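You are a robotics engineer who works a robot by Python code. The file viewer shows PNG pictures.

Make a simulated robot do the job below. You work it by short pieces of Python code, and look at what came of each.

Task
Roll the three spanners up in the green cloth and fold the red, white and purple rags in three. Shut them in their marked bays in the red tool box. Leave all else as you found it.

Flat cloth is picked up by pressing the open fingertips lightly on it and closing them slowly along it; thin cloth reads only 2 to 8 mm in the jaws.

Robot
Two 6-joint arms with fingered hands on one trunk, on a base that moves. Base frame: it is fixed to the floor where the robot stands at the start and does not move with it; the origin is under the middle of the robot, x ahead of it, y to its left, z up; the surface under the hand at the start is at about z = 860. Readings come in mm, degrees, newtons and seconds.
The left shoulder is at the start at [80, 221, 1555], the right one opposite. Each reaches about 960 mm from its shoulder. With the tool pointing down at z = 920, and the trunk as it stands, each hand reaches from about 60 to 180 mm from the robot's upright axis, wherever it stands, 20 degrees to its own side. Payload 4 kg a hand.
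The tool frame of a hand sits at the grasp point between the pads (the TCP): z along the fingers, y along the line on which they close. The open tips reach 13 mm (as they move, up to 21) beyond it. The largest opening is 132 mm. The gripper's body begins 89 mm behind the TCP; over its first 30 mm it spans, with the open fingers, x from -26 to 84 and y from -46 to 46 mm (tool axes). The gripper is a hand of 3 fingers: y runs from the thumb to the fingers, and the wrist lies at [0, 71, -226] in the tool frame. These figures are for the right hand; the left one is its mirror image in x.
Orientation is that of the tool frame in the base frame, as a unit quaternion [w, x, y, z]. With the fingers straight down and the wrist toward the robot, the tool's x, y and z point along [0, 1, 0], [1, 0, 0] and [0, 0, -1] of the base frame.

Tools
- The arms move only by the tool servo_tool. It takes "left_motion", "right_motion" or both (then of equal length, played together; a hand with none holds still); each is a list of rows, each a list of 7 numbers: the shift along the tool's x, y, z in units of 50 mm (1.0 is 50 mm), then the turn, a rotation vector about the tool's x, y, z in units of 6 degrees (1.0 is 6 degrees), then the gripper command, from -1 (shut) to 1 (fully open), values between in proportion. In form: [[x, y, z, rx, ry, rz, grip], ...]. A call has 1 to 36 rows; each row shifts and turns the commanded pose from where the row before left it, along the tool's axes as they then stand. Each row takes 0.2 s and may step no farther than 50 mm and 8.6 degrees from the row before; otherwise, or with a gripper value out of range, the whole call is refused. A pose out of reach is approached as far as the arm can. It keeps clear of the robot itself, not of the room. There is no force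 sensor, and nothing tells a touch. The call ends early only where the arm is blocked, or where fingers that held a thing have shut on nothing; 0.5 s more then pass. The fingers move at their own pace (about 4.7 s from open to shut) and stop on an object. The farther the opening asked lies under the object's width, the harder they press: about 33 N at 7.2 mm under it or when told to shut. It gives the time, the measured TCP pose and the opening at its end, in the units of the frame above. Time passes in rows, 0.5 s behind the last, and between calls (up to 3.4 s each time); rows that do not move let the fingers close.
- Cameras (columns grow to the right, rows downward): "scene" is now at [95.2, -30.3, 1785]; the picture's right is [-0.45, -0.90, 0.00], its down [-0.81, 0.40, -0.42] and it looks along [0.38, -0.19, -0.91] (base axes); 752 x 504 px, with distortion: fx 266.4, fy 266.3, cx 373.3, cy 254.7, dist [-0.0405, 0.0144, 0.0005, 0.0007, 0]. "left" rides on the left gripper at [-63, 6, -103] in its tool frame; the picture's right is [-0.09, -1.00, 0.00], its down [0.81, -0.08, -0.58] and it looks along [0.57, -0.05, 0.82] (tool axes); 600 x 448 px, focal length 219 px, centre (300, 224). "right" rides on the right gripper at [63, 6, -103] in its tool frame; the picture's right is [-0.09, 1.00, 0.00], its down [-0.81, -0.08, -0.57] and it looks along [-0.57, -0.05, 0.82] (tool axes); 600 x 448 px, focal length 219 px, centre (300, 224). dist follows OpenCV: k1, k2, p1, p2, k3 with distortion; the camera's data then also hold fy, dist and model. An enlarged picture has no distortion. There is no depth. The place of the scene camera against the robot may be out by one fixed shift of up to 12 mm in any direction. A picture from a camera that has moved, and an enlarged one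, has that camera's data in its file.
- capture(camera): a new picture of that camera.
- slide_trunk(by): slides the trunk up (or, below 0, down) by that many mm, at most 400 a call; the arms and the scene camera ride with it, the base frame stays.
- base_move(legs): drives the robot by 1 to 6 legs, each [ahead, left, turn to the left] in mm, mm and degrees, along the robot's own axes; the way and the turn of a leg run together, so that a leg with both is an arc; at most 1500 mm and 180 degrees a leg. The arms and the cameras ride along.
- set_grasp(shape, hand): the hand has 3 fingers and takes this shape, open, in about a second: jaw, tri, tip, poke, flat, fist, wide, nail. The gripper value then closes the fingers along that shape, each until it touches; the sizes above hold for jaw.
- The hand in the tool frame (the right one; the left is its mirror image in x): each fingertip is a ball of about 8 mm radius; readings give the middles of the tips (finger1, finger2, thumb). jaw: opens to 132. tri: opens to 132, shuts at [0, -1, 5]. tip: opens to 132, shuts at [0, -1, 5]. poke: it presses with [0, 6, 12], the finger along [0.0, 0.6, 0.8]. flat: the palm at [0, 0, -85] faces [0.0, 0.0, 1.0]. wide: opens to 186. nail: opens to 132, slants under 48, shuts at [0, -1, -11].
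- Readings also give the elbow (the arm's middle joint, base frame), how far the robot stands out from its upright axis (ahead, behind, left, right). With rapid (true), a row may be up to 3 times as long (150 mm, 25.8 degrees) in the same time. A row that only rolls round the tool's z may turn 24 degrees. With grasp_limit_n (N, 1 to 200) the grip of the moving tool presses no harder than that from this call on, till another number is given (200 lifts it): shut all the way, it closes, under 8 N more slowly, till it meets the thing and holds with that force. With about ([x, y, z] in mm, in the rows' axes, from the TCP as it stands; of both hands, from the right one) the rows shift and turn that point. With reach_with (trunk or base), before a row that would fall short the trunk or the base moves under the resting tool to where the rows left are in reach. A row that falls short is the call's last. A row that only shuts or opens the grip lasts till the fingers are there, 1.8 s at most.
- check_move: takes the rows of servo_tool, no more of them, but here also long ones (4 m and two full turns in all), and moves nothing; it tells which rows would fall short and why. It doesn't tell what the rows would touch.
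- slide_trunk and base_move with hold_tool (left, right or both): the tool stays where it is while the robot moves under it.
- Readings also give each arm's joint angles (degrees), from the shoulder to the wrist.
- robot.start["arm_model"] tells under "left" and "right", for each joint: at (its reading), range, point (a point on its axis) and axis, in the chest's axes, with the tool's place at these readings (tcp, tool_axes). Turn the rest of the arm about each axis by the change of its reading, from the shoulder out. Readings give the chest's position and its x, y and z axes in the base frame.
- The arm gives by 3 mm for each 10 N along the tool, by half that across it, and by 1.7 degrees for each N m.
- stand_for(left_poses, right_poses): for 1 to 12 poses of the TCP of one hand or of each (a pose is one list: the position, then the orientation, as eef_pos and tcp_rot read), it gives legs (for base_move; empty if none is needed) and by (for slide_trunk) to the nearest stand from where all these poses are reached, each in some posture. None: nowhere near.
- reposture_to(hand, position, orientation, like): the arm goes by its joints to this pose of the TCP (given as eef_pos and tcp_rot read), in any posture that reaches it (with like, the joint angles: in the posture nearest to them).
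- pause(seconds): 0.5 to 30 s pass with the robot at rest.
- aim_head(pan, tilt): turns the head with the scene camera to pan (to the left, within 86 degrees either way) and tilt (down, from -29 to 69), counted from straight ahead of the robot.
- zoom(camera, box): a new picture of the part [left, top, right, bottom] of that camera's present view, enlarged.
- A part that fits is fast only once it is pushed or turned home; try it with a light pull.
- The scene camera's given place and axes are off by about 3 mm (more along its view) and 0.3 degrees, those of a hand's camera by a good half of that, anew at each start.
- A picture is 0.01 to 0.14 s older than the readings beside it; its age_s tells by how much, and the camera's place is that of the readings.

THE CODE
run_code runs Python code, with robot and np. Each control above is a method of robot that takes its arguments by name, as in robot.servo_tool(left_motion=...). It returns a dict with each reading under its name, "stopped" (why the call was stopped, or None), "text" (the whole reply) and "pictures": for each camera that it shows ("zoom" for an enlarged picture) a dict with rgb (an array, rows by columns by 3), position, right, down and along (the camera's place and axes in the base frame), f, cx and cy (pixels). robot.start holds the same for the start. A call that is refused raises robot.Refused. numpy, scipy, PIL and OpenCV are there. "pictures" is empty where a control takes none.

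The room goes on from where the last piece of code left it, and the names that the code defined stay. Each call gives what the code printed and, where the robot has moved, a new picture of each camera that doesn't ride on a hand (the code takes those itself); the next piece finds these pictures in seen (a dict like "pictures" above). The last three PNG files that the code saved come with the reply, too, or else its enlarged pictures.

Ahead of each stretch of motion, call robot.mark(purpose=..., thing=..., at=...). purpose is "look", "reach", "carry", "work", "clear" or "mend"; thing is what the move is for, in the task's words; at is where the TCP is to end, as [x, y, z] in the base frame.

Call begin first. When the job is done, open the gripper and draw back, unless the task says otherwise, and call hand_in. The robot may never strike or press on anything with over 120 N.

Request:
begin()

```text
The code runs in /workdir/runs/start0.
t: 0.0
left_eef_pos: [601.9, 220.2, 940.9]
left_tcp_rot: [-0.001, 0.707, 0.707, -0.001]
left_grip_width: 131.9
left_shape: jaw
left_fingertips: [[-11.5, 74.7, 5.4], [11.4, 74.5, 5.0], [0.1, -74.9, 3.7]]
left_joint angles: [0.0, 39.1, 0.0, 36.9, 0.0, -115.9, 0.0]
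left_elbow: [346.0, 221.0, 1288.0]
right_eef_pos: [568.8, -399.5, 942.4]
right_tcp_rot: [-0.001, 0.707, 0.707, -0.001]
right_grip_width: 131.9
right_shape: jaw
right_fingertips: [[11.9, 74.6, 4.7], [-12.3, 73.6, 4.7], [0.0, -75.2, 4.0]]
right_joint angles: [17.8, 37.2, 0.0, 40.6, -12.5, -115.8, -19.3]
right_elbow: [325.0, -299.0, 1280.0]
trunk travel left (down, up): [-808.0, 32.0]
robot x, y, heading: [1.6, 2.1, 0.1]
stands out: [730.0, 290.0, 290.0, 450.0]
chest position: [5.4, -0.8, 1555.0]
chest axes: [[1.0, 0.0, -0.0035], [0.0, 1.0, 0.0005], [0.0035, -0.0005, 1.0]]
head pan, tilt: [-26.5, 64.9]
at 0 s; pictures: scene
```

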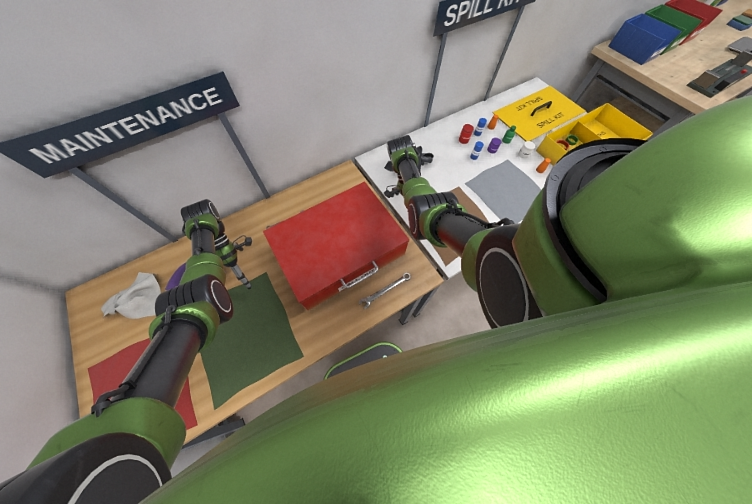

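```python
import json
print({k:(v if k!='pictures' else list(v.keys())) for k,v in robot.start.items() if k!='text'})
p=robot.start['pictures']['scene']
print({k:v for k,v in p.items() if k!='rgb'})
from PIL import Image
def save(pic,name):
    Image.fromarray(np.asarray(pic['rgb']).astype(np.uint8)).save(name)
r=robot.zoom(camera='scene',box=[50,150,450,450])
z=r['pictures']['zoom']; print({k:v for k,v in z.items() if k!='rgb'}, z['rgb'].shape)
save(z,'z0.png')
L=robot.capture(camera='left')['pictures']['left'];save(L,'l0.png')
R=robot.capture(camera='right')['pictures']['right'];save(R,'r0.png')
print({k:v for k,v in L.items() if k!='rgb'})
```

```text
{'stopped': None, 't': 0.0, 'left_eef_pos': [601.9, 220.2, 940.9], 'left_tcp_rot': [-0.001, 0.707, 0.707, -0.001], 'left_grip_width': 131.9, 'left_shape': 'jaw', 'left_fingertips': [[-11.5, 74.7, 5.4], [11.4, 74.5, 5.0], [0.1, -74.9, 3.7]], 'left_joint angles': [0.0, 39.1, 0.0, 36.9, 0.0, -115.9, 0.0], 'left_elbow': [346.0, 221.0, 1288.0], 'right_eef_pos': [568.8, -399.5, 942.4], 'right_tcp_rot': [-0.001, 0.707, 0.707, -0.001], 'right_grip_width': 131.9, 'right_shape': 'jaw', 'right_fingertips': [[11.9, 74.6, 4.7], [-12.3, 73.6, 4.7], [0.0, -75.2, 4.0]], 'right_joint angles': [17.8, 37.2, 0.0, 40.6, -12.5, -115.8, -19.3], 'right_elbow': [325.0, -299.0, 1280.0], 'trunk travel left (down, up)': [-808.0, 32.0], 'robot x, y, heading': [1.6, 2.1, 0.1], 'stands out': [730.0, 290.0, 290.0, 450.0], 'chest position': [5.4, -0.8, 1555.0], 'chest axes': [[1.0, 0.0, -0.0035], [0.0, 1.0, 0.0005], [0.0035, -0.0005, 1.0]], 'head pan, tilt': [-26.5, 64.9], 'pictures': ['scene', 'right', 'left'], 'arm_model': {'left': {'at': [-0.02, 39.13, 0.0, 36.9, 0.0, -115.91, 0.0], 'range': [[-107.0, 107.0], [-66.0, 124.0], [0.0, 0.0], [2.0, 147.0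], [-164.0, 164.0], [-115.0, 115.0], [-172.0, 172.0]], 'point': [[74.2, 221.7, 103.9], [74.6, 221.6, 0.3], [145.9, 221.6, -86.7], [341.6, 221.4, -265.7], [438.9, 221.3, -328.6], [664.8, 221.2, -383.9], [620.1, 221.2, -437.8]], 'axis': [[-0.0035, 0.0005, 1.0], [-0.0003, -1.0, 0.0005], [0.0, 0.0, 0.0], [-0.0003, -1.0, 0.0005], [-0.9713, 0.0005, 0.238], [-0.0004, -1.0, 0.0005], [0.6385, 0.0002, 0.7696]], 'slides': [False, False, False, False, False, False, False], 'tcp': [595.3, 221.1, -609.9], 'tool_axes': [[0.0004, 1.0, -0.0005], [1.0, -0.0003, 0.0056], [0.0056, -0.0005, -1.0]]}, 'right': {'at': [17.78, 37.25, 0.0, 40.61, -12.55, -115.81, -19.33], 'range': [[-107.0, 107.0], [-66.0, 124.0], [0.0, 0.0], [2.0, 147.0], [-164.0, 164.0], [-115.0, 115.0], [-172.0, 172.0]], 'point': [[74.2, -220.0, 104.1], [74.6, -220.0, 0.5], [139.7, -240.9, -88.8], [320.4, -298.7, -274.1], [414.9, -329.0, -333.9], [631.6, -398.4, -382.0], [586.9, -398.4, -435.9]], 'axis': [[0.0035, -0.0005, -1.0], [-0.3053, -0.9523, -0.0006], [0.0, 0.0, 0.0], [-0.3053, -0.9523, -0.0006], [0.9317, -0.2986, -0.207], [-0.2552, -0.9434, 0.212], [-0.6384, -0.0002, -0.7697]], 'slides': [False, False, False, False, False, False, False], 'tcp': [562.2, -398.5, -608.1], 'tool_axes': [[0.0005, 1.0, -0.0007], [1.0, -0.0005, 0.0057], [0.0057, -0.0007, -1.0]]}}}
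{'position': array([  95.2,  -30.3, 1785. ]), 'right': array([-0.4457, -0.8952,  0.0011]), 'down': array([-0.8123,  0.4039, -0.4209]), 'along': array([ 0.3763, -0.1885, -0.9071]), 'f': 266.4, 'cx': 373.3, 'cy': 254.7, 'fy': 266.3, 'dist': array([-0.0405,  0.0144,  0.0005,  0.0007,  0.    ]), 'model': 'radial', 'age_s': 0.022}
{'position': array([  95.2,  -30.3, 1785. ]), 'right': array([-0.4457, -0.8952,  0.0011]), 'down': array([-0.8123,  0.4039, -0.4209]), 'along': array([ 0.3763, -0.1885, -0.9071]), 'f': 435.6, 'cx': 584.7, 'cy': 176.7, 'age_s': 0.022} (503, 752, 3)
{'position': array([ 608.1,  156.5, 1043.6]), 'right': array([-0.9956, -0.0932,  0.002 ]), 'down': array([-0.0751,  0.8146,  0.5752]), 'along': array([-0.0552,  0.5726, -0.818 ]), 'f': 219.0, 'cx': 300.0, 'cy': 224.0, 'age_s': 0.043}
at 0 s; pictures: z0.png, l0.png, r0.png
```

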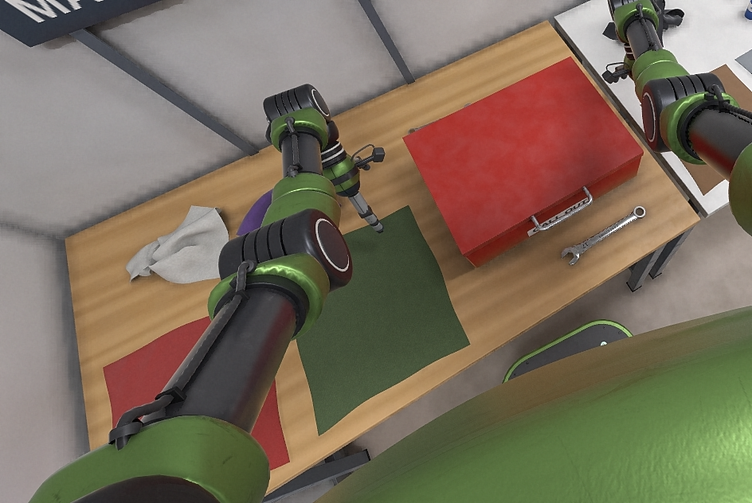

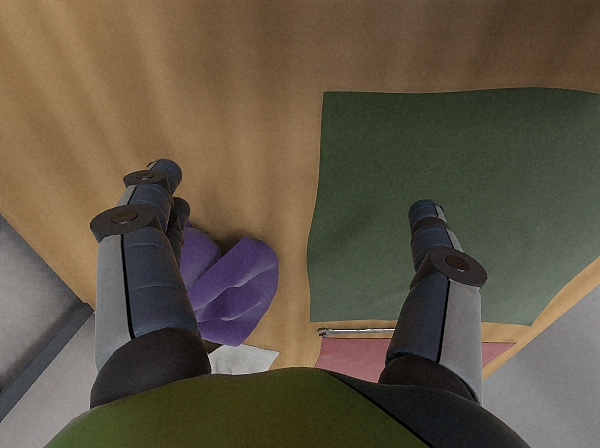

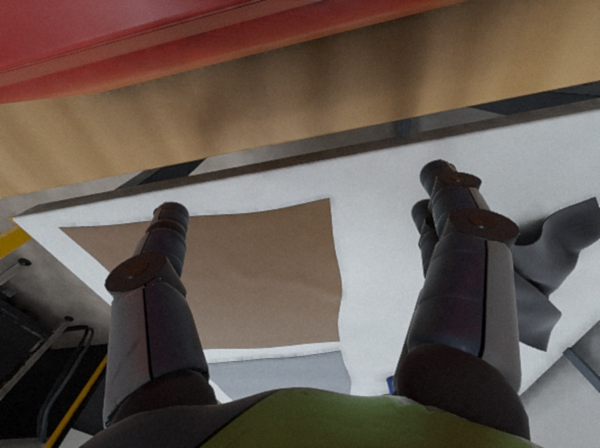

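```python
import cv2
from scipy.spatial.transform import Rotation as Rot
np.set_printoptions(precision=1,suppress=True,linewidth=160)
def ray(p,u,v):
    if 'dist' in p and p['dist'] is not None:
        K=np.array([[p['f'],0,p['cx']],[0,p.get('fy',p['f']),p['cy']],[0,0,1]])
        x,y=cv2.undistortPointsIter(np.array([[[u,v]]],float),K,np.array(p['dist'],float),None,None,(3,50,1e-9))[0,0]
    else:
        x=(u-p['cx'])/p['f'];y=(v-p['cy'])/p.get('fy',p['f'])
    d=np.array(p['along'])+x*np.array(p['right'])+y*np.array(p['down'])
    return d/np.linalg.norm(d)
def hit(p,u,v,z=860):
    d=ray(p,u,v);o=np.array(p['position'],float)
    return o+d*(z-o[2])/d[2]
def proj(p,X):
    X=np.atleast_2d(np.array(X,float))-np.array(p['position'])
    c=np.stack([X@p['right'],X@p['down'],X@p['along']],1)
    x=c[:,0]/c[:,2];y=c[:,1]/c[:,2]
    if 'dist' in p and p['dist'] is not None:
        k1,k2,p1,p2,k3=p['dist'];r2=x*x+y*y;k=1+k1*r2+k2*r2**2+k3*r2**3
        x,y=x*k+2*p1*x*y+p2*(r2+2*x*x),y*k+p1*(r2+2*y*y)+2*p2*x*y
    uv=np.stack([x*p['f']+p['cx'],y*p.get('fy',p['f'])+p['cy']],1)
    uv[c[:,2]<=0]=-1e4
    return uv
def tri(obs):
    A=np.zeros((3,3));b=np.zeros(3)
    for p,u,v in obs:
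        d=ray(p,u,v);M=np.eye(3)-np.outer(d,d);A+=M;b+=M@np.array(p['position'])
    X=np.linalg.solve(A,b)
    return X,[float(np.linalg.norm(np.cross(X-np.array(p['position']),ray(p,u,v)))) for p,u,v in obs]
def zoom(cam,box,name=None):
    z=robot.zoom(camera=cam,box=[int(b) for b in box])['pictures']['zoom']
    if name: save(z,name)
    return z
def cap(cam,name=None):
    z=robot.capture(camera=cam)['pictures'][cam]
    if name: save(z,name)
    return z
z1=zoom('scene',[290,230,430,324],'z1.png')
z2=zoom('scene',[245,165,425,325],'z2.png')
z3=zoom('scene',[60,230,240,350],'z3.png')
for n,(u,v) in dict(g1=(408,206),g2=(470,344),g3=(319,435),tl=(65,238),tr=(549,21),tfr=(701,219),r1=(104,367),r2=(289,461),sp1=(641,211),sp2=(570,256),boxb=(476,266)).items(): print(n,hit(z,u,v))
```

```text
g1 [591.8 169.2 860. ]
g2 [252.4 144.8 860. ]
g3 [228.3 446.9 860. ]
tl [854.  864.8 860. ]
tr [ 954.7 -347.5  860. ]
tfr [ 269.4 -409.3  860. ]
r1 [529.9 796.2 860. ]
r2 [211.5 503.8 860. ]
sp1 [ 345.8 -298.3  860. ]
sp2 [ 324.1 -110.   860. ]
boxb [394.   79.3 860. ]
at 0 s; pictures: z1.png, z2.png, z3.png
```

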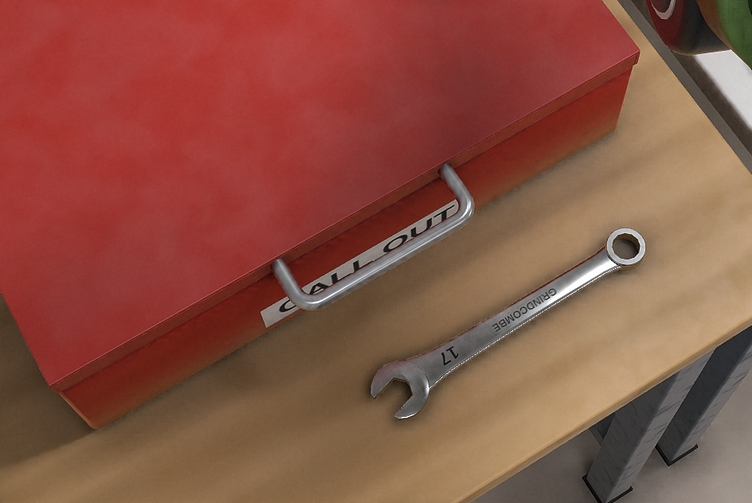

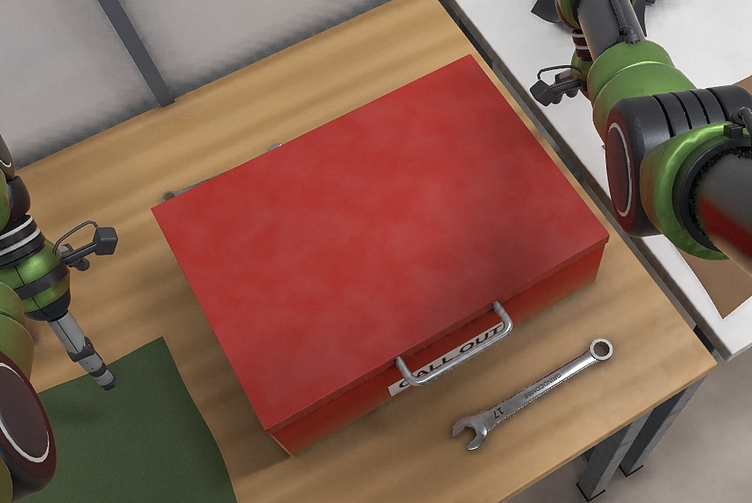

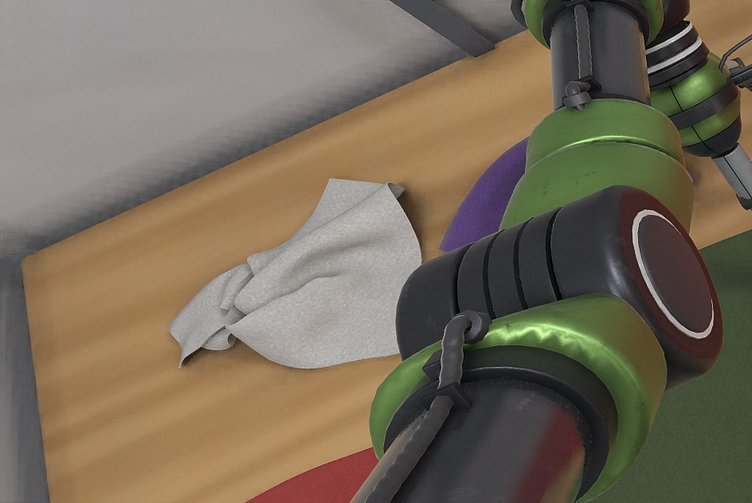

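```python
z4=zoom('scene',[255,190,335,244],'z4.png')
z5=zoom('left',[280,280,530,400],'z5.png')
z6=zoom('left',[150,190,350,400],'z6.png')
for n,(u,v) in dict(a=(168,197),b=(278,146),b1=(152,209),b2=(472,54),b3=(610,235),b4=(266,431),bb1=(289,456),bb2=(594,281)).items(): print(n,hit(z2,u,v),hit(z2,u,v,960))
```

```text
a [777.8 104.6 860. ] [704.   90.1 960. ]
b [788.9 -50.  860. ] [713.9 -47.9 960. ]
b1 [769.6 128.3 860. ] [696.7 111.2 960. ]
b2 [ 813.6 -349.2  860. ] [ 735.9 -314.7  960. ]
b3 [ 474.7 -379.9  860. ] [ 433.7 -342.1  960. ]
b4 [429.4  96.  860. ] [393.2  82.4 960. ]
bb1 [390.8  82.6 860. ] [358.8  70.4 960. ]
bb2 [ 427.6 -330.2  860. ] [ 391.7 -297.8  960. ]
at 0 s; pictures: z4.png, z5.png, z6.png
```

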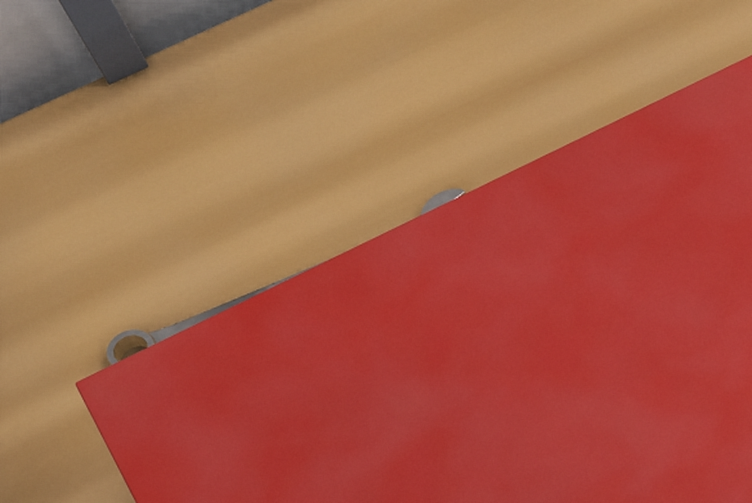

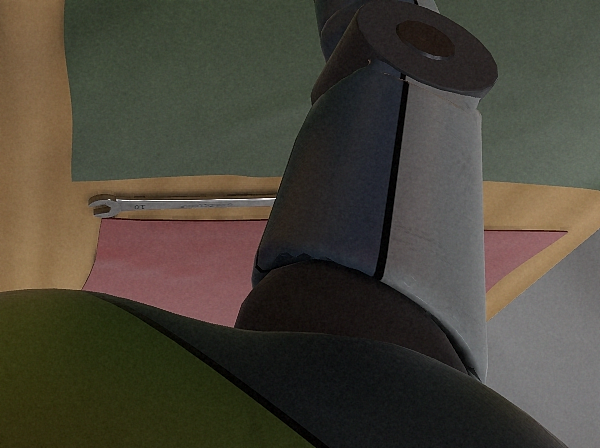

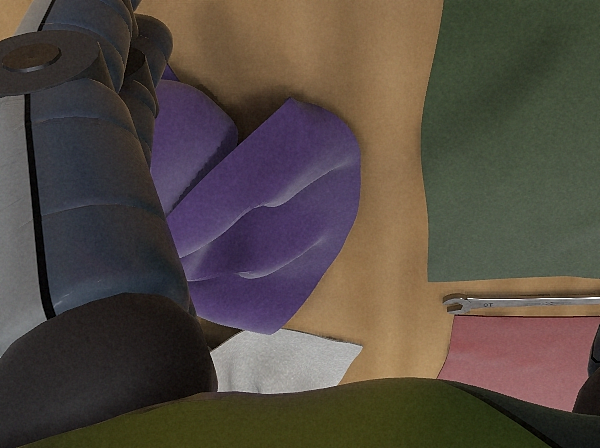

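```python
S0=robot.start['pictures']['scene']
zg=zoom('scene',[245,260,290,290],'zg.png')
zl=zoom('left',[290,66,360,118],'zl.png')
print(tri([(z,408,206),(L,324,91)]))
for n,(u,v) in dict(g1=(324,91),g4=(311,322),g3=(530,325),r=(322,338),r2=(516,343),s10=(318,332)).items(): print(n,hit(L,u,v))
AM=robot.start['arm_model']
def fk(hand,q,full=False):
    m=AM[hand];R=np.eye(3);t=np.zeros(3);pts=[]
    for i in range(7):
        p=np.array(m['point'][i]);a=np.array(m['axis'][i],float)
        pts.append(R@p+t)
        if i==2: continue
        a=a/np.linalg.norm(a)
        Ri=Rot.from_rotvec(a*np.radians(q[i]-m['at'][i])).as_matrix()
        t=t+R@(p-Ri@p);R=R@Ri
    P=R@np.array(m['tcp'])+t;O=R@np.array(m['tool_axes']).T
    return (P,O,pts) if full else (P,O)
from scipy.optimize import least_squares
IDX=[0,1,3,4,5,6]
def ik(hand,P,O,q0,chest,CA=np.eye(3),bounded=True):
    Pc=CA@(np.array(P,float)-np.array(chest));Oc=CA@O
    rg=np.array(AM[hand]['range'])[IDX]+np.array([-1,1])
    def f(x):
        q=np.zeros(7);q[IDX]=x;p,o=fk(hand,q)
        return np.r_[p-Pc,200*Rot.from_matrix(o@Oc.T).as_rotvec()]
    x0=np.clip(np.array(q0,float)[IDX],rg[:,0]+.01,rg[:,1]-.01)
    s=least_squares(f,x0,bounds=(rg[:,0],rg[:,1]) if bounded else (-np.inf,np.inf))
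    q=np.zeros(7);q[IDX]=s.x
    return q,np.linalg.norm(s.fun)
O0=np.array([[0,1,0],[1,0,0],[0,0,-1.]]).T
def ori(yaw,tx=0,ty=0):
    return Rot.from_euler('z',yaw,degrees=True).as_matrix()@O0@Rot.from_rotvec(np.radians([tx,ty,0])).as_matrix()
def quat(O):
    x,y,z_,w=Rot.from_matrix(O).as_quat();return [w,x,y,z_]
def mat(q): return Rot.from_quat([q[1],q[2],q[3],q[0]]).as_matrix()
for dz in (0,-150,-250,-300):
  for yaw in (5,185):
    for hand in('left','right'):
      out=[]
      for q0 in ([0,40,0,40,0,-90,0],[0,40,0,40,60,-60,120],[0,40,0,40,-60,-60,-120]):
        q,e=ik(hand,[783,27,870],ori(yaw),q0,[5.4,-.8,1555+dz]);out.append((round(e),q))
      out.sort(key=lambda a:a[0]);print(dz,yaw,hand,out[0])
print(robot.stand_for(left_poses=[[783,27,870]+quat(ori(185))]))
print(robot.stand_for(left_poses=[[783,27,870]+quat(ori(5))]))
```

```text
(array([589.7, 167.6, 864.2]), [0.6884756353512382, 0.688475635351199])
g1 [589.4 167.1 860. ]
g4 [562.6 461.9 860. ]
g3 [229.5 440.1 860. ]
r [539.3 506.2 860. ]
r2 [215.  493.2 860. ]
s10 [548.3 488.7 860. ]
0 5 left (138, array([-14. ,  50.7,   0. ,  12.1,  12.1, -75.4,  14.4]))
0 5 right (149, array([-18.5,  51.1,   0. ,  12.1,   8.7, -74.7,  10.1]))
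0 185 left (72, array([ -17. ,   46.9,    0. ,   12.1,  -47.1,  -16.7, -117.3]))
0 185 right (83, array([ -20.5,   47.2,    0. ,   12.1,  -41.2,  -12.9, -127.7]))
-150 5 left (88, array([-13.8,  61.4,   0. ,  12.1,  12.2, -93.4,  17.1]))
-150 5 right (99, array([-18.3,  61.7,   0. ,  12.1,   8.8, -92.3,  12.1]))
-150 185 left (8, array([ -17.5,   58.7,    0. ,   12.1,  -25.5,  -34.3, -141. ]))
-150 185 right (18, array([ -20.9,   58.7,    0. ,   12.1,  -19.6,  -30.3, -150.7]))
-250 5 left (66, array([ -13.7,   68.8,    0. ,   12.1,   12.7, -104.7,   19.1]))
-250 5 right (78, array([ -18.2,   69.1,    0. ,   12.1,    9.1, -103.5,   13.4]))
-250 185 left (0, array([ -17.6,   51.9,    0. ,   42.6,  -16.9,  -58.1, -153.2]))
-250 185 right (0, array([ -20.9,   56.8,    0. ,   33.1,  -12.9,  -51.9, -159.6]))
-300 5 left (59, array([ -13.6,   72.6,    0. ,   12.1,   13.1, -109.9,   20.2]))
-300 5 right (70, array([ -18.2,   72.8,    0. ,   12.1,    9.4, -108.7,   14.2]))
-300 185 left (0, array([ -17.6,   52.5,    0. ,   49.9,  -15.7,  -65.6, -155.7]))
-300 185 right (0, array([ -20.9,   56.3,    0. ,   42.5,  -11.6,  -60.6, -161.8]))
{'stopped': None, 'text': 'legs: [[225.0, 0.0, 0.0]]\nby: -100.0', 'legs': [[225.0, 0.0, 0.0]], 'by': -100.0, 'pictures': {}}
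{'stopped': None, 'text': 'legs: None\nby: None', 'legs': None, 'by': None, 'pictures': {}}
at 0 s; pictures: scene, zg.png, zl.png
```

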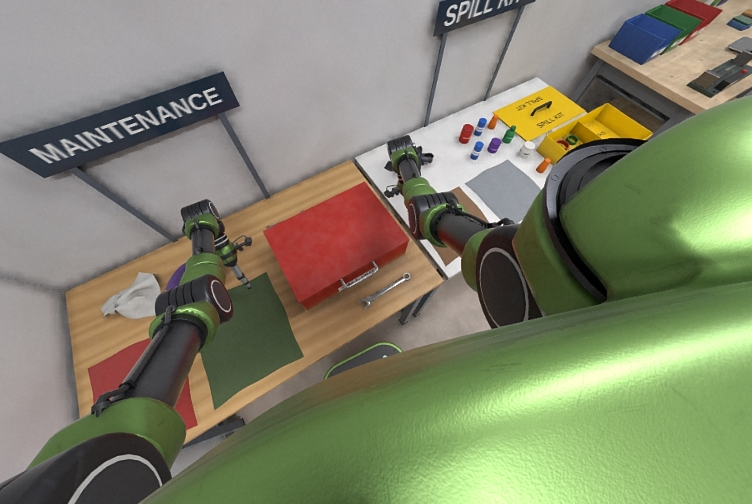

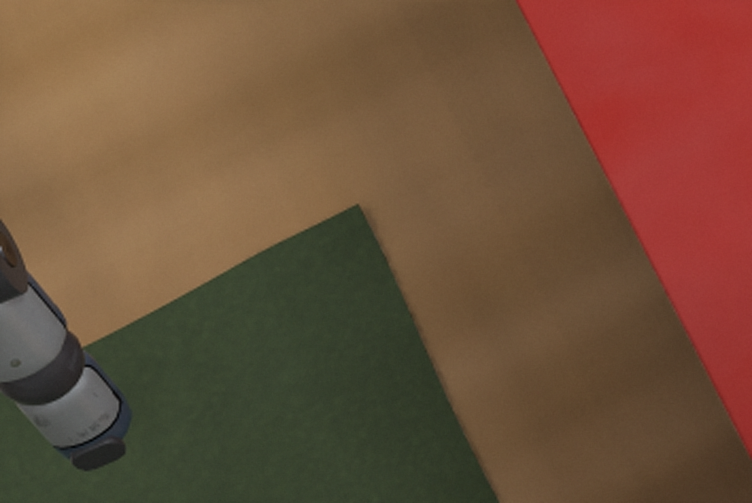

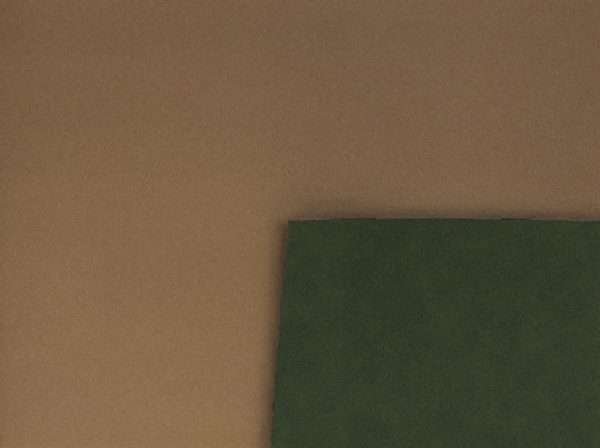

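```python
from scipy.spatial.transform import Slerp
from scipy.interpolate import PchipInterpolator
ST=dict(robot.start); CMD={}; GR={'left':132.,'right':132.}
def meas(h): return np.array(ST[h+'_eef_pos'],float),mat(ST[h+'_tcp_rot'])
for h in('left','right'): CMD[h]=meas(h)
def upd(r,resync=()):
    for k,v in r.items():
        if k not in('pictures',): ST[k]=v
    for h in resync: CMD[h]=meas(h)
def show(hs=('left','right')):
    print('t',ST['t'],'stopped',ST.get('stopped'),'base',ST['robot x, y, heading'],'chest',ST['chest position'])
    for h in hs:
        P,O=meas(h)
        print(h,P,'err',P-CMD[h][0],'rot err',np.degrees(Rot.from_matrix(O@CMD[h][1].T).as_rotvec()),'w',ST[h+'_grip_width'],'q',ST[h+'_joint angles'],'tips',ST[h+'_fingertips'])
def gv(w): return float(np.clip(2*w/132-1,-1,1))
def rows_of(h,poses,start=None):
    P,O=start if start is not None else CMD[h];rows=[]
    for p,o,w in poses:
        d=O.T@(np.array(p,float)-P)/50;rv=np.degrees(Rot.from_matrix(O.T@o).as_rotvec())/6
        rows.append([float(a) for a in np.r_[d,rv]]+[gv(w)]);P,O=np.array(p,float),o
    return rows
def spl(keys):
    """keys: (row, x,y,z, yaw,tx,ty, w) -> poses for rows 1..N (smooth, no overshoot)"""
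    K=np.array(keys,float);f=PchipInterpolator(K[:,0],K[:,1:],axis=0)
    return [(v[:3],ori(*v[3:6]),v[6]) for v in f(np.arange(1,int(K[-1,0])+1))]
def simq(h,poses,chest=None,CA=None,q=None,verbose=True):
    q=np.array(ST[h+'_joint angles'] if q is None else q,float);chest=ST['chest position'] if chest is None else chest
    CA=np.array(ST['chest axes']) if CA is None else CA
    out=[]
    for i,(p,o,w) in enumerate(poses):
        q2,e=ik(h,p,o,q,chest,CA);out.append((e,np.abs(q2-q).max(),q2));q=q2
        if verbose: print(i+1,np.array(p),q,'e%.0f dq%.0f'%out[-1][:2])
    if not verbose: print(h,'max err %.1f max dq %.0f'%(max(o[0] for o in out),max(o[1] for o in out)),'qmin',np.min([o[2] for o in out],0),'qmax',np.max([o[2] for o in out],0))
    return q
def lims(rows):
    a=np.array(rows);return round(np.linalg.norm(a[:,:3],axis=1).max()*50,1),round(np.linalg.norm(a[:,3:6],axis=1).max()*6,2)
def chk(left=None,right=None):
    kw={}
    for h,ps in(('left',left),('right',right)):
        if ps: kw[h+'_motion']=rows_of(h,ps);print(h,len(ps),lims(kw[h+'_motion']))
    print(robot.check_move(**kw)['text'])
def go(left=None,right=None,quiet=False,**extra):
    n=max(len(left or []),len(right or []));PS={}
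    for h,ps in(('left',left),('right',right)):
        if ps: PS[h]=list(ps)+[ps[-1]]*(n-len(ps))
    for i in range(0,n,36):
        kw={h+'_motion':rows_of(h,ps[i:i+36]) for h,ps in PS.items()}
        r=robot.servo_tool(**kw,**extra);upd(r)
        for h,ps in PS.items():
            p,o,w=ps[i:i+36][-1];CMD[h]=(np.array(p,float),o);GR[h]=w
        if r['stopped']: print('STOPPED',r['text']);break
    if not quiet: show(tuple(PS))
    return r
PL=spl([(0,601.9,220.2,940.9,0,0,0,24),(4,606,212,960,-28,0,0,24),(14,690,110,1130,-108,0,0,24),(23,780,27,1220,-175,0,0,24)])
PR=spl([(0,568.8,-399.5,942.4,0,0,0,132),(4,570,-405,1010,0,-22,0,40),(12,570,-410,1240,0,-65,0,40)])
print(ori(0,-65))
simq('left',PL);simq('right',PR)
chk(PL,PR+[PR[-1]]*11)
```

```text
[[ 0.   0.4  0.9]
 [ 1.   0.   0. ]
 [ 0.   0.9 -0.4]]
1 [602.2 219.5 943.3] [  -0.9   40.5    0.    34.5   -4.1 -114.7   -6.2] e0 dq6
2 [603.1 217.7 947.6] [  -1.9   39.7    0.    36.6   -8.3 -115.5  -12.6] e0 dq6
3 [604.4 215.  953.4] [  -3.    39.     0.    38.9  -12.6 -116.   -19.4] e0 dq7
4 [606. 212. 960.] [  -4.1   38.3    0.    41.2  -16.9 -116.   -26.4] e2 dq7
5 [608.9 207.5 969.2] [  -5.3   37.4    0.    44.3  -21.2 -116.   -33.9] e2 dq7
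6 [613.9 200.5 982.5] [  -6.7   36.6    0.    47.9  -25.4 -116.   -41.6] e3 dq8
7 [620.8 191.5 999. ] [  -8.2   36.     0.    51.8  -29.3 -116.   -49.6] e2 dq8
8 [ 629.2  180.9 1017.7] [  -9.8   36.     0.    55.2  -32.9 -115.6  -57.7] e0 dq8
9 [ 638.6  169.2 1038. ] [ -11.3   36.4    0.    57.8  -35.9 -114.3  -65.6] e0 dq8
10 [ 648.8  156.8 1058.7] [ -12.7   37.2    0.    60.   -38.4 -112.6  -73.4] e0 dq8
11 [ 659.4  144.3 1079.2] [ -14.1   38.1    0.    61.7  -40.1 -110.3  -80.9] e0 dq8
12 [ 670.1  132.  1098.5] [ -15.2   39.2    0.    63.   -41.1 -107.7  -88.1] e0 dq7
13 [ 680.4  120.4 1115.7] [ -16.1   40.2    0.    64.1  -41.4 -104.7  -94.9] e0 dq7
14 [ 690.  110. 1130.] [ -16.8   41.1    0.    64.8  -41.  -101.5 -101.3] e0 dq6
15 [ 699.2  100.4 1142.3] [ -17.4   42.     0.    65.4  -40.   -98.1 -107.5] e0 dq6
16 [ 708.7   90.8 1154.2] [ -17.8   42.9    0.    65.7  -38.4  -94.7 -113.6] e0 dq6
17 [ 718.4   81.4 1165.6] [ -18.    44.     0.    65.6  -36.3  -91.3 -119.7] e0 dq6
18 [ 728.2   72.1 1176.4] [ -18.2   45.2    0.    65.2  -33.8  -88.  -125.8] e0 dq6
19 [ 738.2   62.9 1186.6] [ -18.2   46.6    0.    64.4  -30.8  -84.7 -132. ] e0 dq6
20 [ 748.4   53.7 1196.1] [ -18.2   48.1    0.    63.1  -27.4  -81.6 -138.2] e0 dq6
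21 [ 758.8   44.7 1204.9] [ -18.1   49.9    0.    61.3  -23.6  -78.5 -144.5] e0 dq6
22 [ 769.3   35.8 1212.9] [ -17.9   51.8    0.    58.8  -19.4  -75.5 -151. ] e0 dq6
23 [ 780.   27. 1220.] [ -17.6   54.     0.    55.7  -15.   -72.6 -157.7] e0 dq7
1 [ 569.2 -401.1  956.4] [  18.6   32.5    0.    51.3  -11.6 -116.   -20.9] e5 dq11
2 [ 569.6 -402.6  972.3] [  19.5   26.8    0.    63.5  -10.5 -116.   -22.4] e9 dq12
3 [ 569.9 -403.9  990.2] [  20.5   22.4    0.    73.7   -8.9 -116.   -23.3] e9 dq10
4 [ 570. -405. 1010.] [  21.5   19.     0.    82.    -7.2 -116.   -24. ] e7 dq8
5 [ 570.  -405.9 1031.7] [  22.5   16.4    0.    89.1   -5.3 -116.   -24.5] e5 dq7
6 [ 570.  -406.7 1055.5] [  23.6   14.4    0.    95.5   -3.1 -116.   -24.8] e2 dq6
7 [ 570.  -407.5 1081.3] [  24.7   12.6    0.   101.4   -0.8 -115.6  -25. ] e0 dq6
8 [ 570.  -408.3 1109. ] [  25.9   11.     0.   107.     1.8 -114.7  -25.2] e0 dq6
9 [ 570.  -408.9 1138.8] [  27.2    9.8    0.   112.1    4.5 -113.7  -25.1] e0 dq5
10 [ 570.  -409.4 1170.6] [  28.5    8.9    0.   116.8    7.4 -112.9  -24.8] e0 dq5
11 [ 570.  -409.8 1204.3] [  29.7    8.6    0.   121.1   10.4 -112.1  -24.3] e0 dq4
12 [ 570. -410. 1240.] [  31.     8.7    0.   125.    13.5 -111.4  -23.5] e0 dq4
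left 23 (np.float64(26.2), np.float64(8.23))
right 23 (np.float64(35.7), np.float64(5.7))
left hand would fall short: row 2, 4, 6 (row 2: joint 5 at its end (1 is at the shoulder); short by 4.0 mm and 3.0 degrees; another posture of the arm reaches the last pose; with reach_with the robot looks for a place from which the rows are in reach)
right hand would fall short: row 1, 2, 3, 4, 5, 6, 7, 8, 9 (row 1: joint 5 at its end (1 is at the shoulder); short by 14.0 mm and 5.0 degrees; another posture of the arm reaches the last pose; with reach_with the robot looks for a place from which the rows are in reach)
left fingertips at the last pose, as now bent (base frame): [[702.0, 33.0, 1217.0], [705.0, 9.0, 1217.0], [852.0, 34.0, 1218.0]]
right fingertips at the last pose, as now bent (base frame): [[603.0, -397.0, 1307.0], [603.0, -421.0, 1307.0], [540.0, -409.0, 1172.0]]
at 0 s; pictures: scene
```

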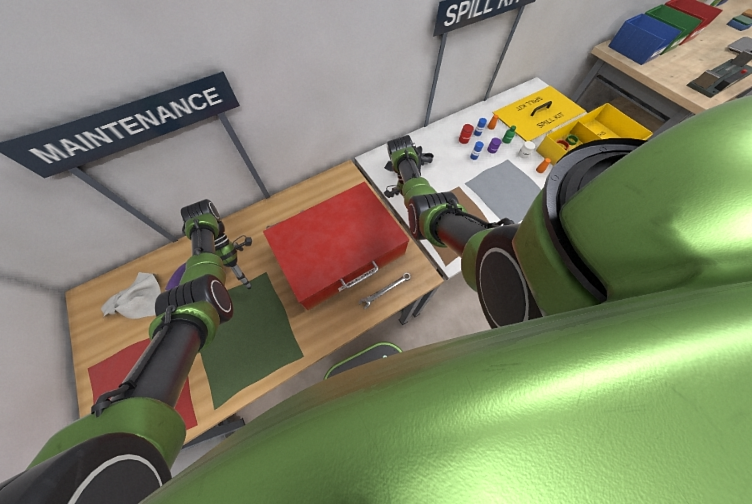

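```python
print('post',hit(z2,166,104),'sign',hit(S0,240,106,1250),hit(S0,240,106,1350))
for h in AM: AM[h]['range'][5]=[-113.,113.]
PL=spl([(0,601.9,220.2,940.9,0,0,0,24),(4,618,212,955,-27,-7,0,24),(10,665,150,1050,-75,-10,0,24),(15,705,100,1135,-115,-5,0,24),(23,780,27,1220,-175,0,0,24)])
PR=spl([(0,568.8,-399.5,942.4,0,0,0,132),(4,600,-405,990,0,-28,0,50),(9,610,-410,1120,0,-58,0,50),(15,600,-415,1240,0,-72,0,50)])
simq('left',PL,verbose=False);simq('right',PR,verbose=False)
def ok(left=None,right=None):
    kw={}
    n=max(len(left or []),len(right or []))
    for h,ps in(('left',left),('right',right)):
        if ps:
            ps=(list(ps)+[ps[-1]]*(n-len(ps)))[:36]
            kw[h+'_motion']=rows_of(h,ps);l=lims(kw[h+'_motion'])
            if l[0]>50 or l[1]>8.6: print('too fast',h,l);return False
    t=robot.check_move(**kw)['text']
    if 'fall short' in t and 'no row' not in t: print(t);return False
    return True
print(ok(PL,PR)); chk(PL,PR+[PR[-1]]*8)
```

```text
post [922.   63.5 860. ] sign [ 950.3    0.7 1250. ] [ 790.5   -5.1 1350. ]
left max err 1.8 max dq 8 qmin [ -17.9   33.9    0.    37.4  -34.8 -114.  -157.7] qmax [ -0.8  54.    0.   62.   -3.7 -72.6  -5.9]
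right max err 1.2 max dq 10 qmin [  18.5    7.4    0.    50.4  -10.8 -114.   -24.5] qmax [ 30.7  32.8   0.  121.   16.  -97.4 -20.2]
True
left 23 (np.float64(24.4), np.float64(8.23))
right 23 (np.float64(29.3), np.float64(7.51))
every row is in reach
left fingertips at the last pose, as now bent (base frame): [[702.0, 33.0, 1216.0], [705.0, 9.0, 1216.0], [852.0, 34.0, 1218.0]]
right fingertips at the last pose, as now bent (base frame): [[625.0, -402.0, 1310.0], [625.0, -426.0, 1310.0], [578.0, -414.0, 1169.0]]
at 0 s; pictures: scene
```

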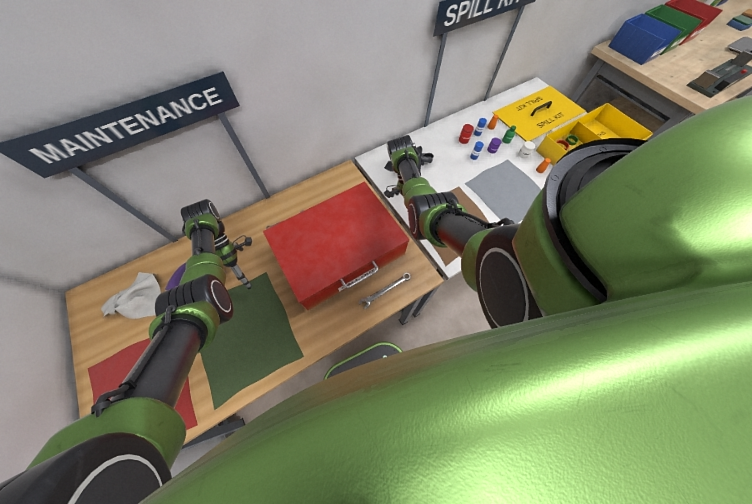

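```python
robot.mark(purpose='reach',thing='spanner behind the tool box',at=[780,27,866])
upd(robot.set_grasp(shape='nail',hand='left'))
go(PL,PR)
def ortho(p,x0,x1,y0,y1,zz=862,s=1.5,grid=50,name=None,marks=()):
    H=int((x1-x0)*s);W=int((y1-y0)*s)
    xs=x1-(np.arange(H)+.5)/s;ys=y1-(np.arange(W)+.5)/s
    X,Y=np.meshgrid(xs,ys,indexing='ij')
    uv=proj(p,np.stack([X.ravel(),Y.ravel(),np.full(X.size,zz)],1)).astype(np.float32)
    im=cv2.remap(np.ascontiguousarray(p['rgb']).astype(np.uint8),uv[:,0].reshape(H,W),uv[:,1].reshape(H,W),cv2.INTER_CUBIC)
    if grid:
        ov=im.copy()
        for x in range(int(np.ceil(x0/grid))*grid,int(x1)+1,grid):
            r=int((x1-x)*s);cv2.line(ov,(0,r),(W,r),(255,255,255),1)
        for y in range(int(np.ceil(y0/grid))*grid,int(y1)+1,grid):
            c=int((y1-y)*s);cv2.line(ov,(c,0),(c,H),(255,255,255),1)
        im=cv2.addWeighted(ov,.25,im,.75,0)
        for x in range(int(np.ceil(x0/grid))*grid,int(x1)+1,grid): cv2.putText(im,str(x),(2,int((x1-x)*s)-2),0,.4,(255,255,0),1,cv2.LINE_AA)
        for y in range(int(np.ceil(y0/grid))*grid,int(y1)+1,grid): cv2.putText(im,str(y),(int((y1-y)*s)+2,12),0,.4,(0,255,255),1,cv2.LINE_AA)
    for m in marks: cv2.drawMarker(im,(int((y1-m[1])*s),int((x1-m[0])*s)),(255,0,255),cv2.MARKER_CROSS,10,1)
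    if name: Image.fromarray(im).save(name)
    return im
def zreg(cam,x0,x1,y0,y1,zz=862,name=None):
    p=cap(cam);g=np.array([[x,y,zz] for x in np.linspace(x0,x1,6) for y in np.linspace(y0,y1,6)])
    uv=proj(p,g);uv=uv[uv[:,0]>-9000];H,W=p['rgb'].shape[:2]
    lo=np.clip(uv.min(0)-3,0,[W-8,H-8]);hi=np.clip(uv.max(0)+3,lo+8,[W,H])
    return zoom(cam,[lo[0],lo[1],hi[0],hi[1]],name)
def top(cam,x0,x1,y0,y1,zz=862,s=2,grid=50,name='top.png',marks=()):
    p=zreg(cam,x0,x1,y0,y1,zz);ortho(p,x0,x1,y0,y1,zz,s,grid,name,marks);return p
A1=top('scene',150,900,100,900,s=1.25,name='a.png')
L1=cap('left','b.png');R1=cap('right','c.png')
```

```text
t 6.9 stopped None base [1.6, 2.1, 0.1] chest [4.6, -1.5, 1555.0]
left [ 777.3   27.3 1221.9] err [-2.7  0.3  1.9] rot err [-0.1 -0.2  0.2] w 24.8 q [-17.7, 52.6, 0.0, 59.3, -15.0, -74.2, -157.9] tips [[-12.4, 20.3, -10.6], [12.0, 19.9, -10.6], [-0.2, -21.3, -11.9]]
right [ 597.8 -414.1 1241.2] err [-2.2  0.9  1.2] rot err [ 0.2 -0.1  0.1] w 49.1 q [31.0, 7.8, 0.0, 122.3, 16.5, -101.3, -23.8] tips [[11.9, 32.7, 5.5], [-11.8, 32.6, 5.2], [-0.1, -33.7, 3.7]]
at 7 s; pictures: scene, a.png, b.png, c.png
```

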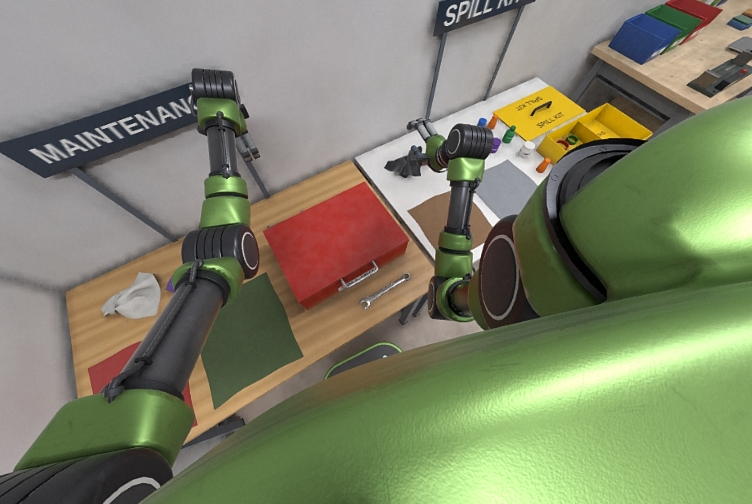

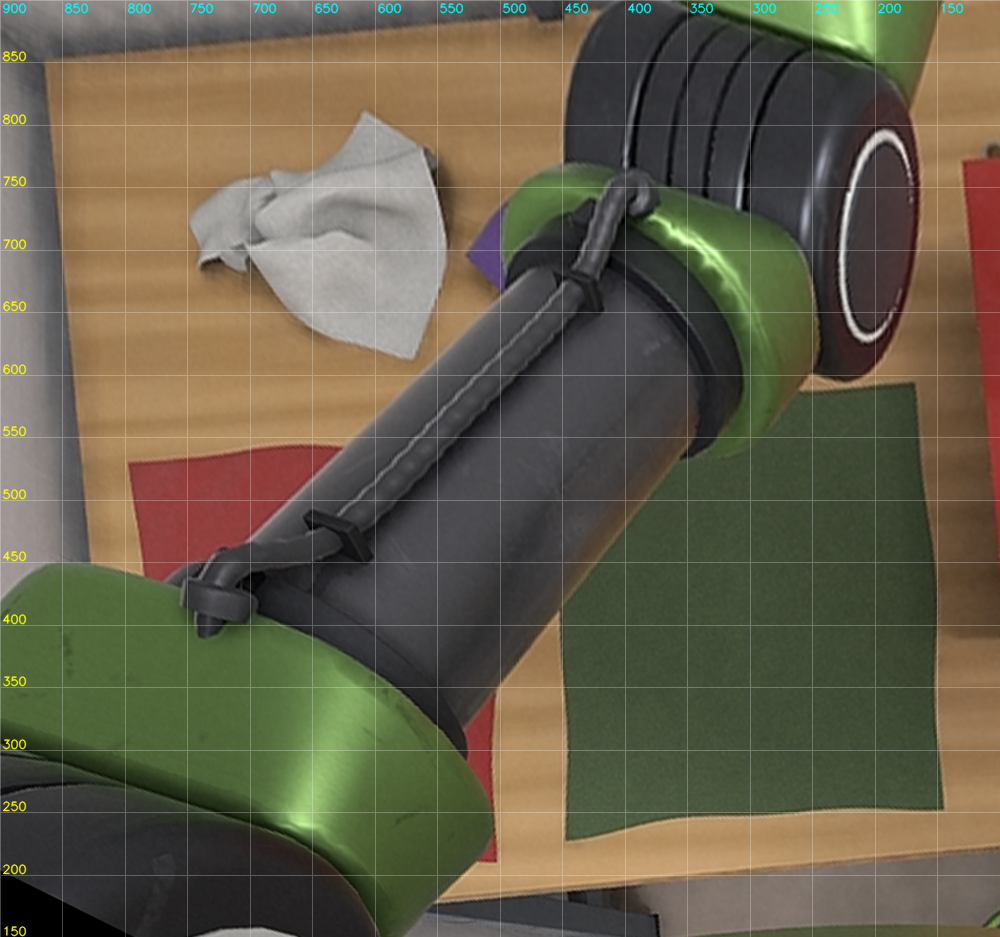

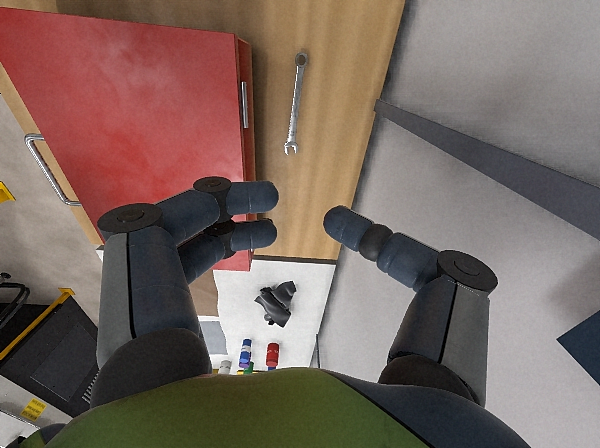

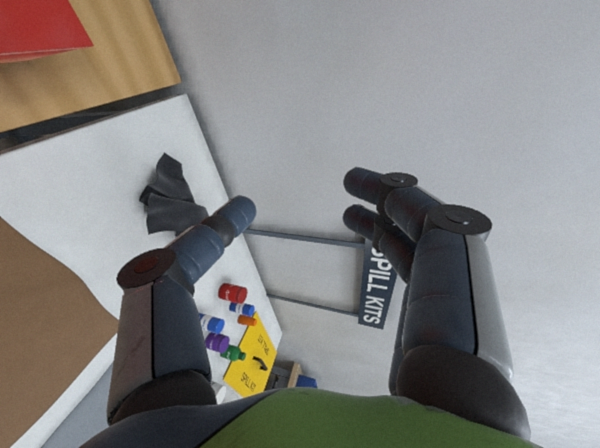

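```python
print(ST['right_elbow'],ST['left_elbow'])
La=zoom('left',[200,25,390,167],'a.png')
Lb=zoom('left',[0,115,140,220],'b.png')
Sa=zoom('scene',[325,250,400,300],'c.png')
```

```text
[156.0, -266.0, 1189.0] [386.0, 123.0, 1357.1]
at 7 s; pictures: a.png, b.png, c.png
```

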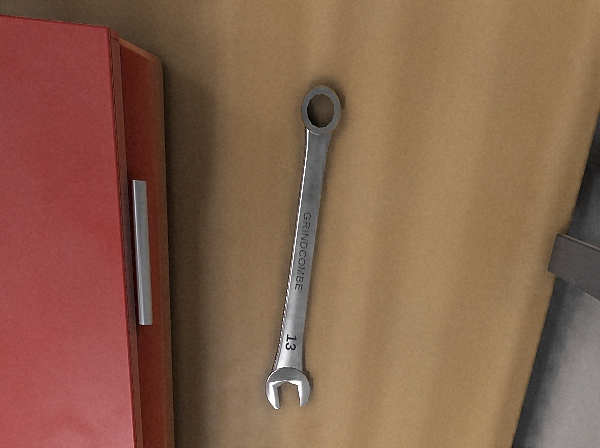

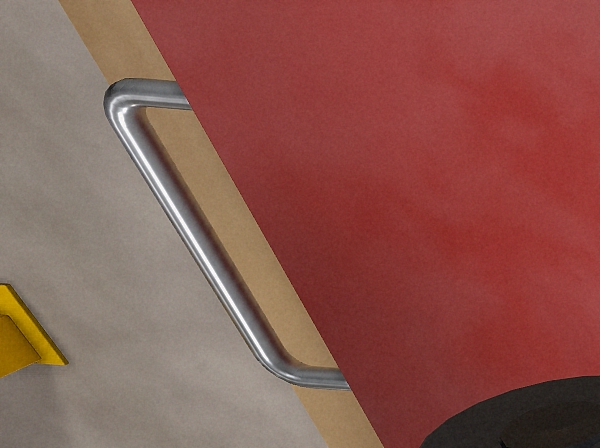

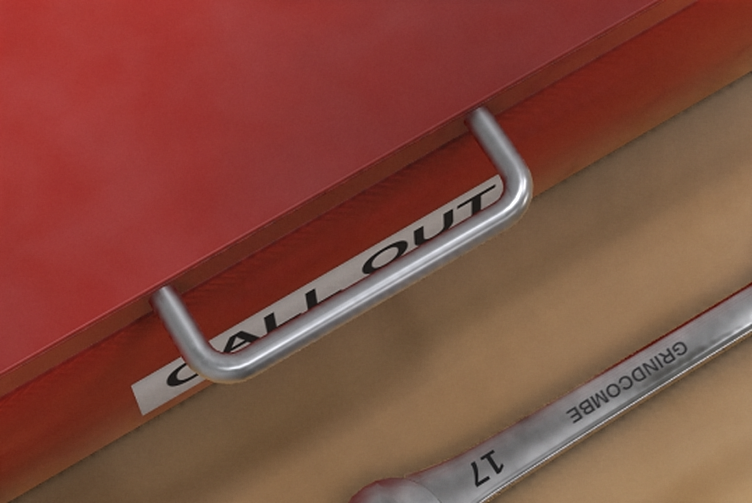

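```python
print('ring',tri([(La,321,110),(z4,129,348)]))
print('ring',hit(La,321,110,867),'jaw',hit(La,289,383,866),'shank',hit(La,317,150,865),hit(La,294,340,865))
print('lid BL',tri([(La,110,27),(z4,76,383)]))
print('lid BR',tri([(L1,250,270),(z2,472,54)]))
print('handle L',tri([(Lb,110,93),(Sa,215,378)]))
print('handle R',tri([(Lb,278,376),(Sa,529,200)]))
print('box bottom BL',hit(La,162,60,860))
for zz in(950,960,970): print('hinge',zz,hit(La,139,181,zz),hit(La,146,324,zz))
upd(robot.slide_trunk(by=-230),resync=())
for h in CMD: CMD[h]=(CMD[h][0]+[0,0,-230],CMD[h][1])
show()
L2=cap('left','b.png')
L2z=top('left',690,850,-90,140,866,s=3.5,grid=10,name='a.png')
```

```text
ring (array([767.2, 101.7, 874.2]), [0.10057566261571398, 0.10057566261570013])
ring [767.2 102.  867. ] jaw [773.4 -41.3 866. ] shank [768.4  84.4 865. ] [772.3 -14.9 865. ]
lid BL (array([683.6, 108.8, 979.4]), [0.046138920233069196, 0.046138920232989086])
lid BR (array([ 723.6, -308.2,  972.4]), [2.7571049139882993, 2.7571049139882815])
handle L (array([367.2, -71.6, 970.3]), [0.3157604968217945, 0.31576049682187307])
handle R (array([ 377. , -188.8,  970.4]), [0.36360191579275297, 0.3636019157927])
box bottom BL [682.1 107.4 860. ]
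hinge 950 [690.4  59.  950. ] [696.2  -1.7 950. ]
hinge 960 [692.4  59.8 960. ] [698.    0.7 960. ]
hinge 970 [694.4  60.6 970. ] [699.9   3.1 970. ]
t 10.3 stopped None base [1.6, 2.1, 0.1] chest [4.1, -1.4, 1325.0]
left [776.9  27.  992.4] err [-3.1  0.   2.4] rot err [-0.1 -0.2  0.2] w 24.8 q [-17.7, 52.7, 0.0, 59.2, -15.0, -74.3, -157.9] tips [[-12.4, 20.3, -10.6], [12.0, 19.9, -10.6], [-0.2, -21.3, -11.9]]
right [ 597.4 -413.6 1012.4] err [-2.6  1.4  2.4] rot err [ 0.2 -0.1  0.1] w 49.1 q [31.0, 7.8, 0.0, 122.4, 16.5, -101.5, -23.7] tips [[11.9, 32.7, 5.5], [-11.8, 32.6, 5.2], [-0.1, -33.7, 3.7]]
at 10 s; pictures: scene, b.png, a.png
```

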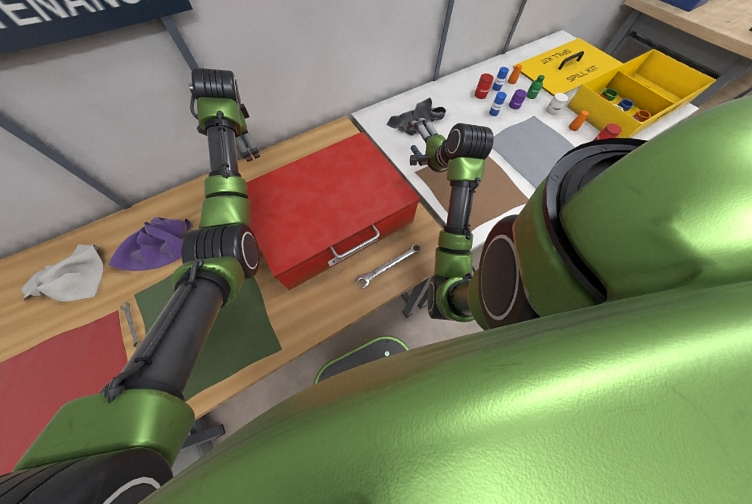

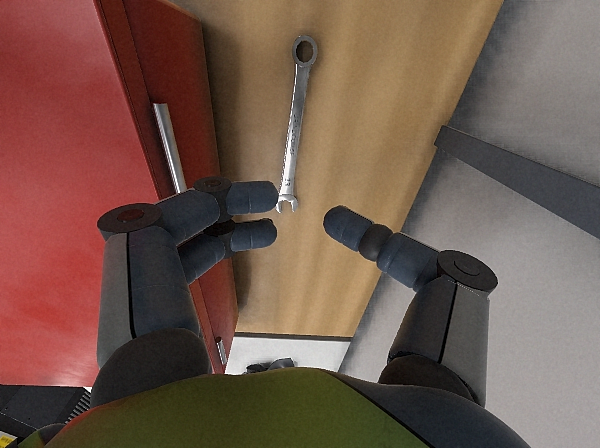

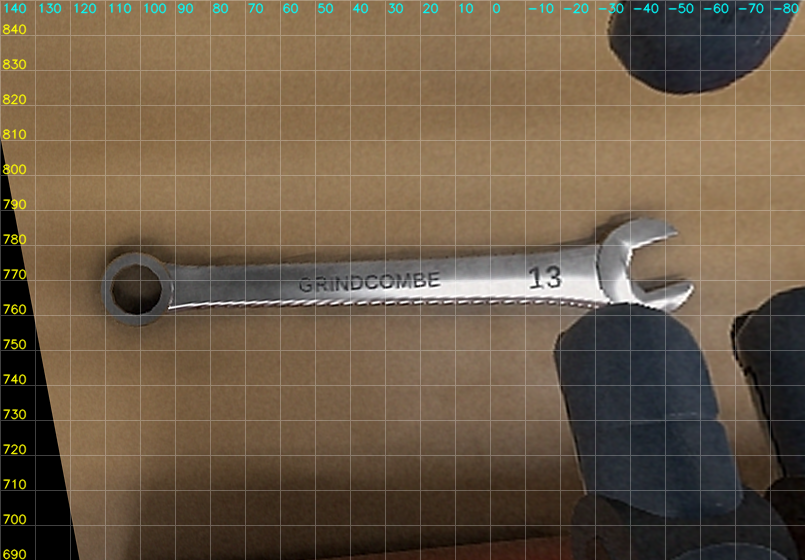

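```python
def intool(h,p,u,v,x):
    P,O=meas(h);o=O.T@(np.array(p['position'])-P);d=O.T@ray(p,u,v);return o+d*(x-o[0])/d[0]
for n,(u,v,x) in dict(kn=(128,216,-22),kn_out=(97,222,-22),j2=(212,186,-21),tip=(262,197,-12),thk=(465,265,-10),thj=(375,242,-5)).items(): print(n,intool('left',L2,u,v,x))
PL=spl([(0,780,27,990,-175,0,0,24),(2,776,27,945,-177,0,0,24),(5,773,27,885,-178.3,0,0,24)])
if ok(PL): go(PL)
L3=cap('left','b.png')
L3z=top('left',720,820,-60,120,866,s=4.5,grid=10,name='a.png')
```

```text
kn [-22.   53.6 -47.8]
kn_out [-22.   59.5 -51.8]
j2 [-21.   37.4 -21.9]
tip [-12.   19.  -11.2]
thk [-10.  -59.6 -45.8]
thj [ -5.  -32.  -29.9]
t 12.0 stopped None base [1.6, 2.1, 0.1] chest [3.8, -1.3, 1325.0]
left [770.1  27.7 886.5] err [-2.9  0.7  1.5] rot err [ 0.1 -0.2  0.1] w 24.8 q [-17.5, 47.4, 0.0, 51.4, -14.2, -60.8, -158.0] tips [[-12.4, 20.3, -10.6], [12.0, 19.9, -10.6], [-0.2, -21.3, -11.9]]
at 12 s; pictures: scene, b.png, a.png
```

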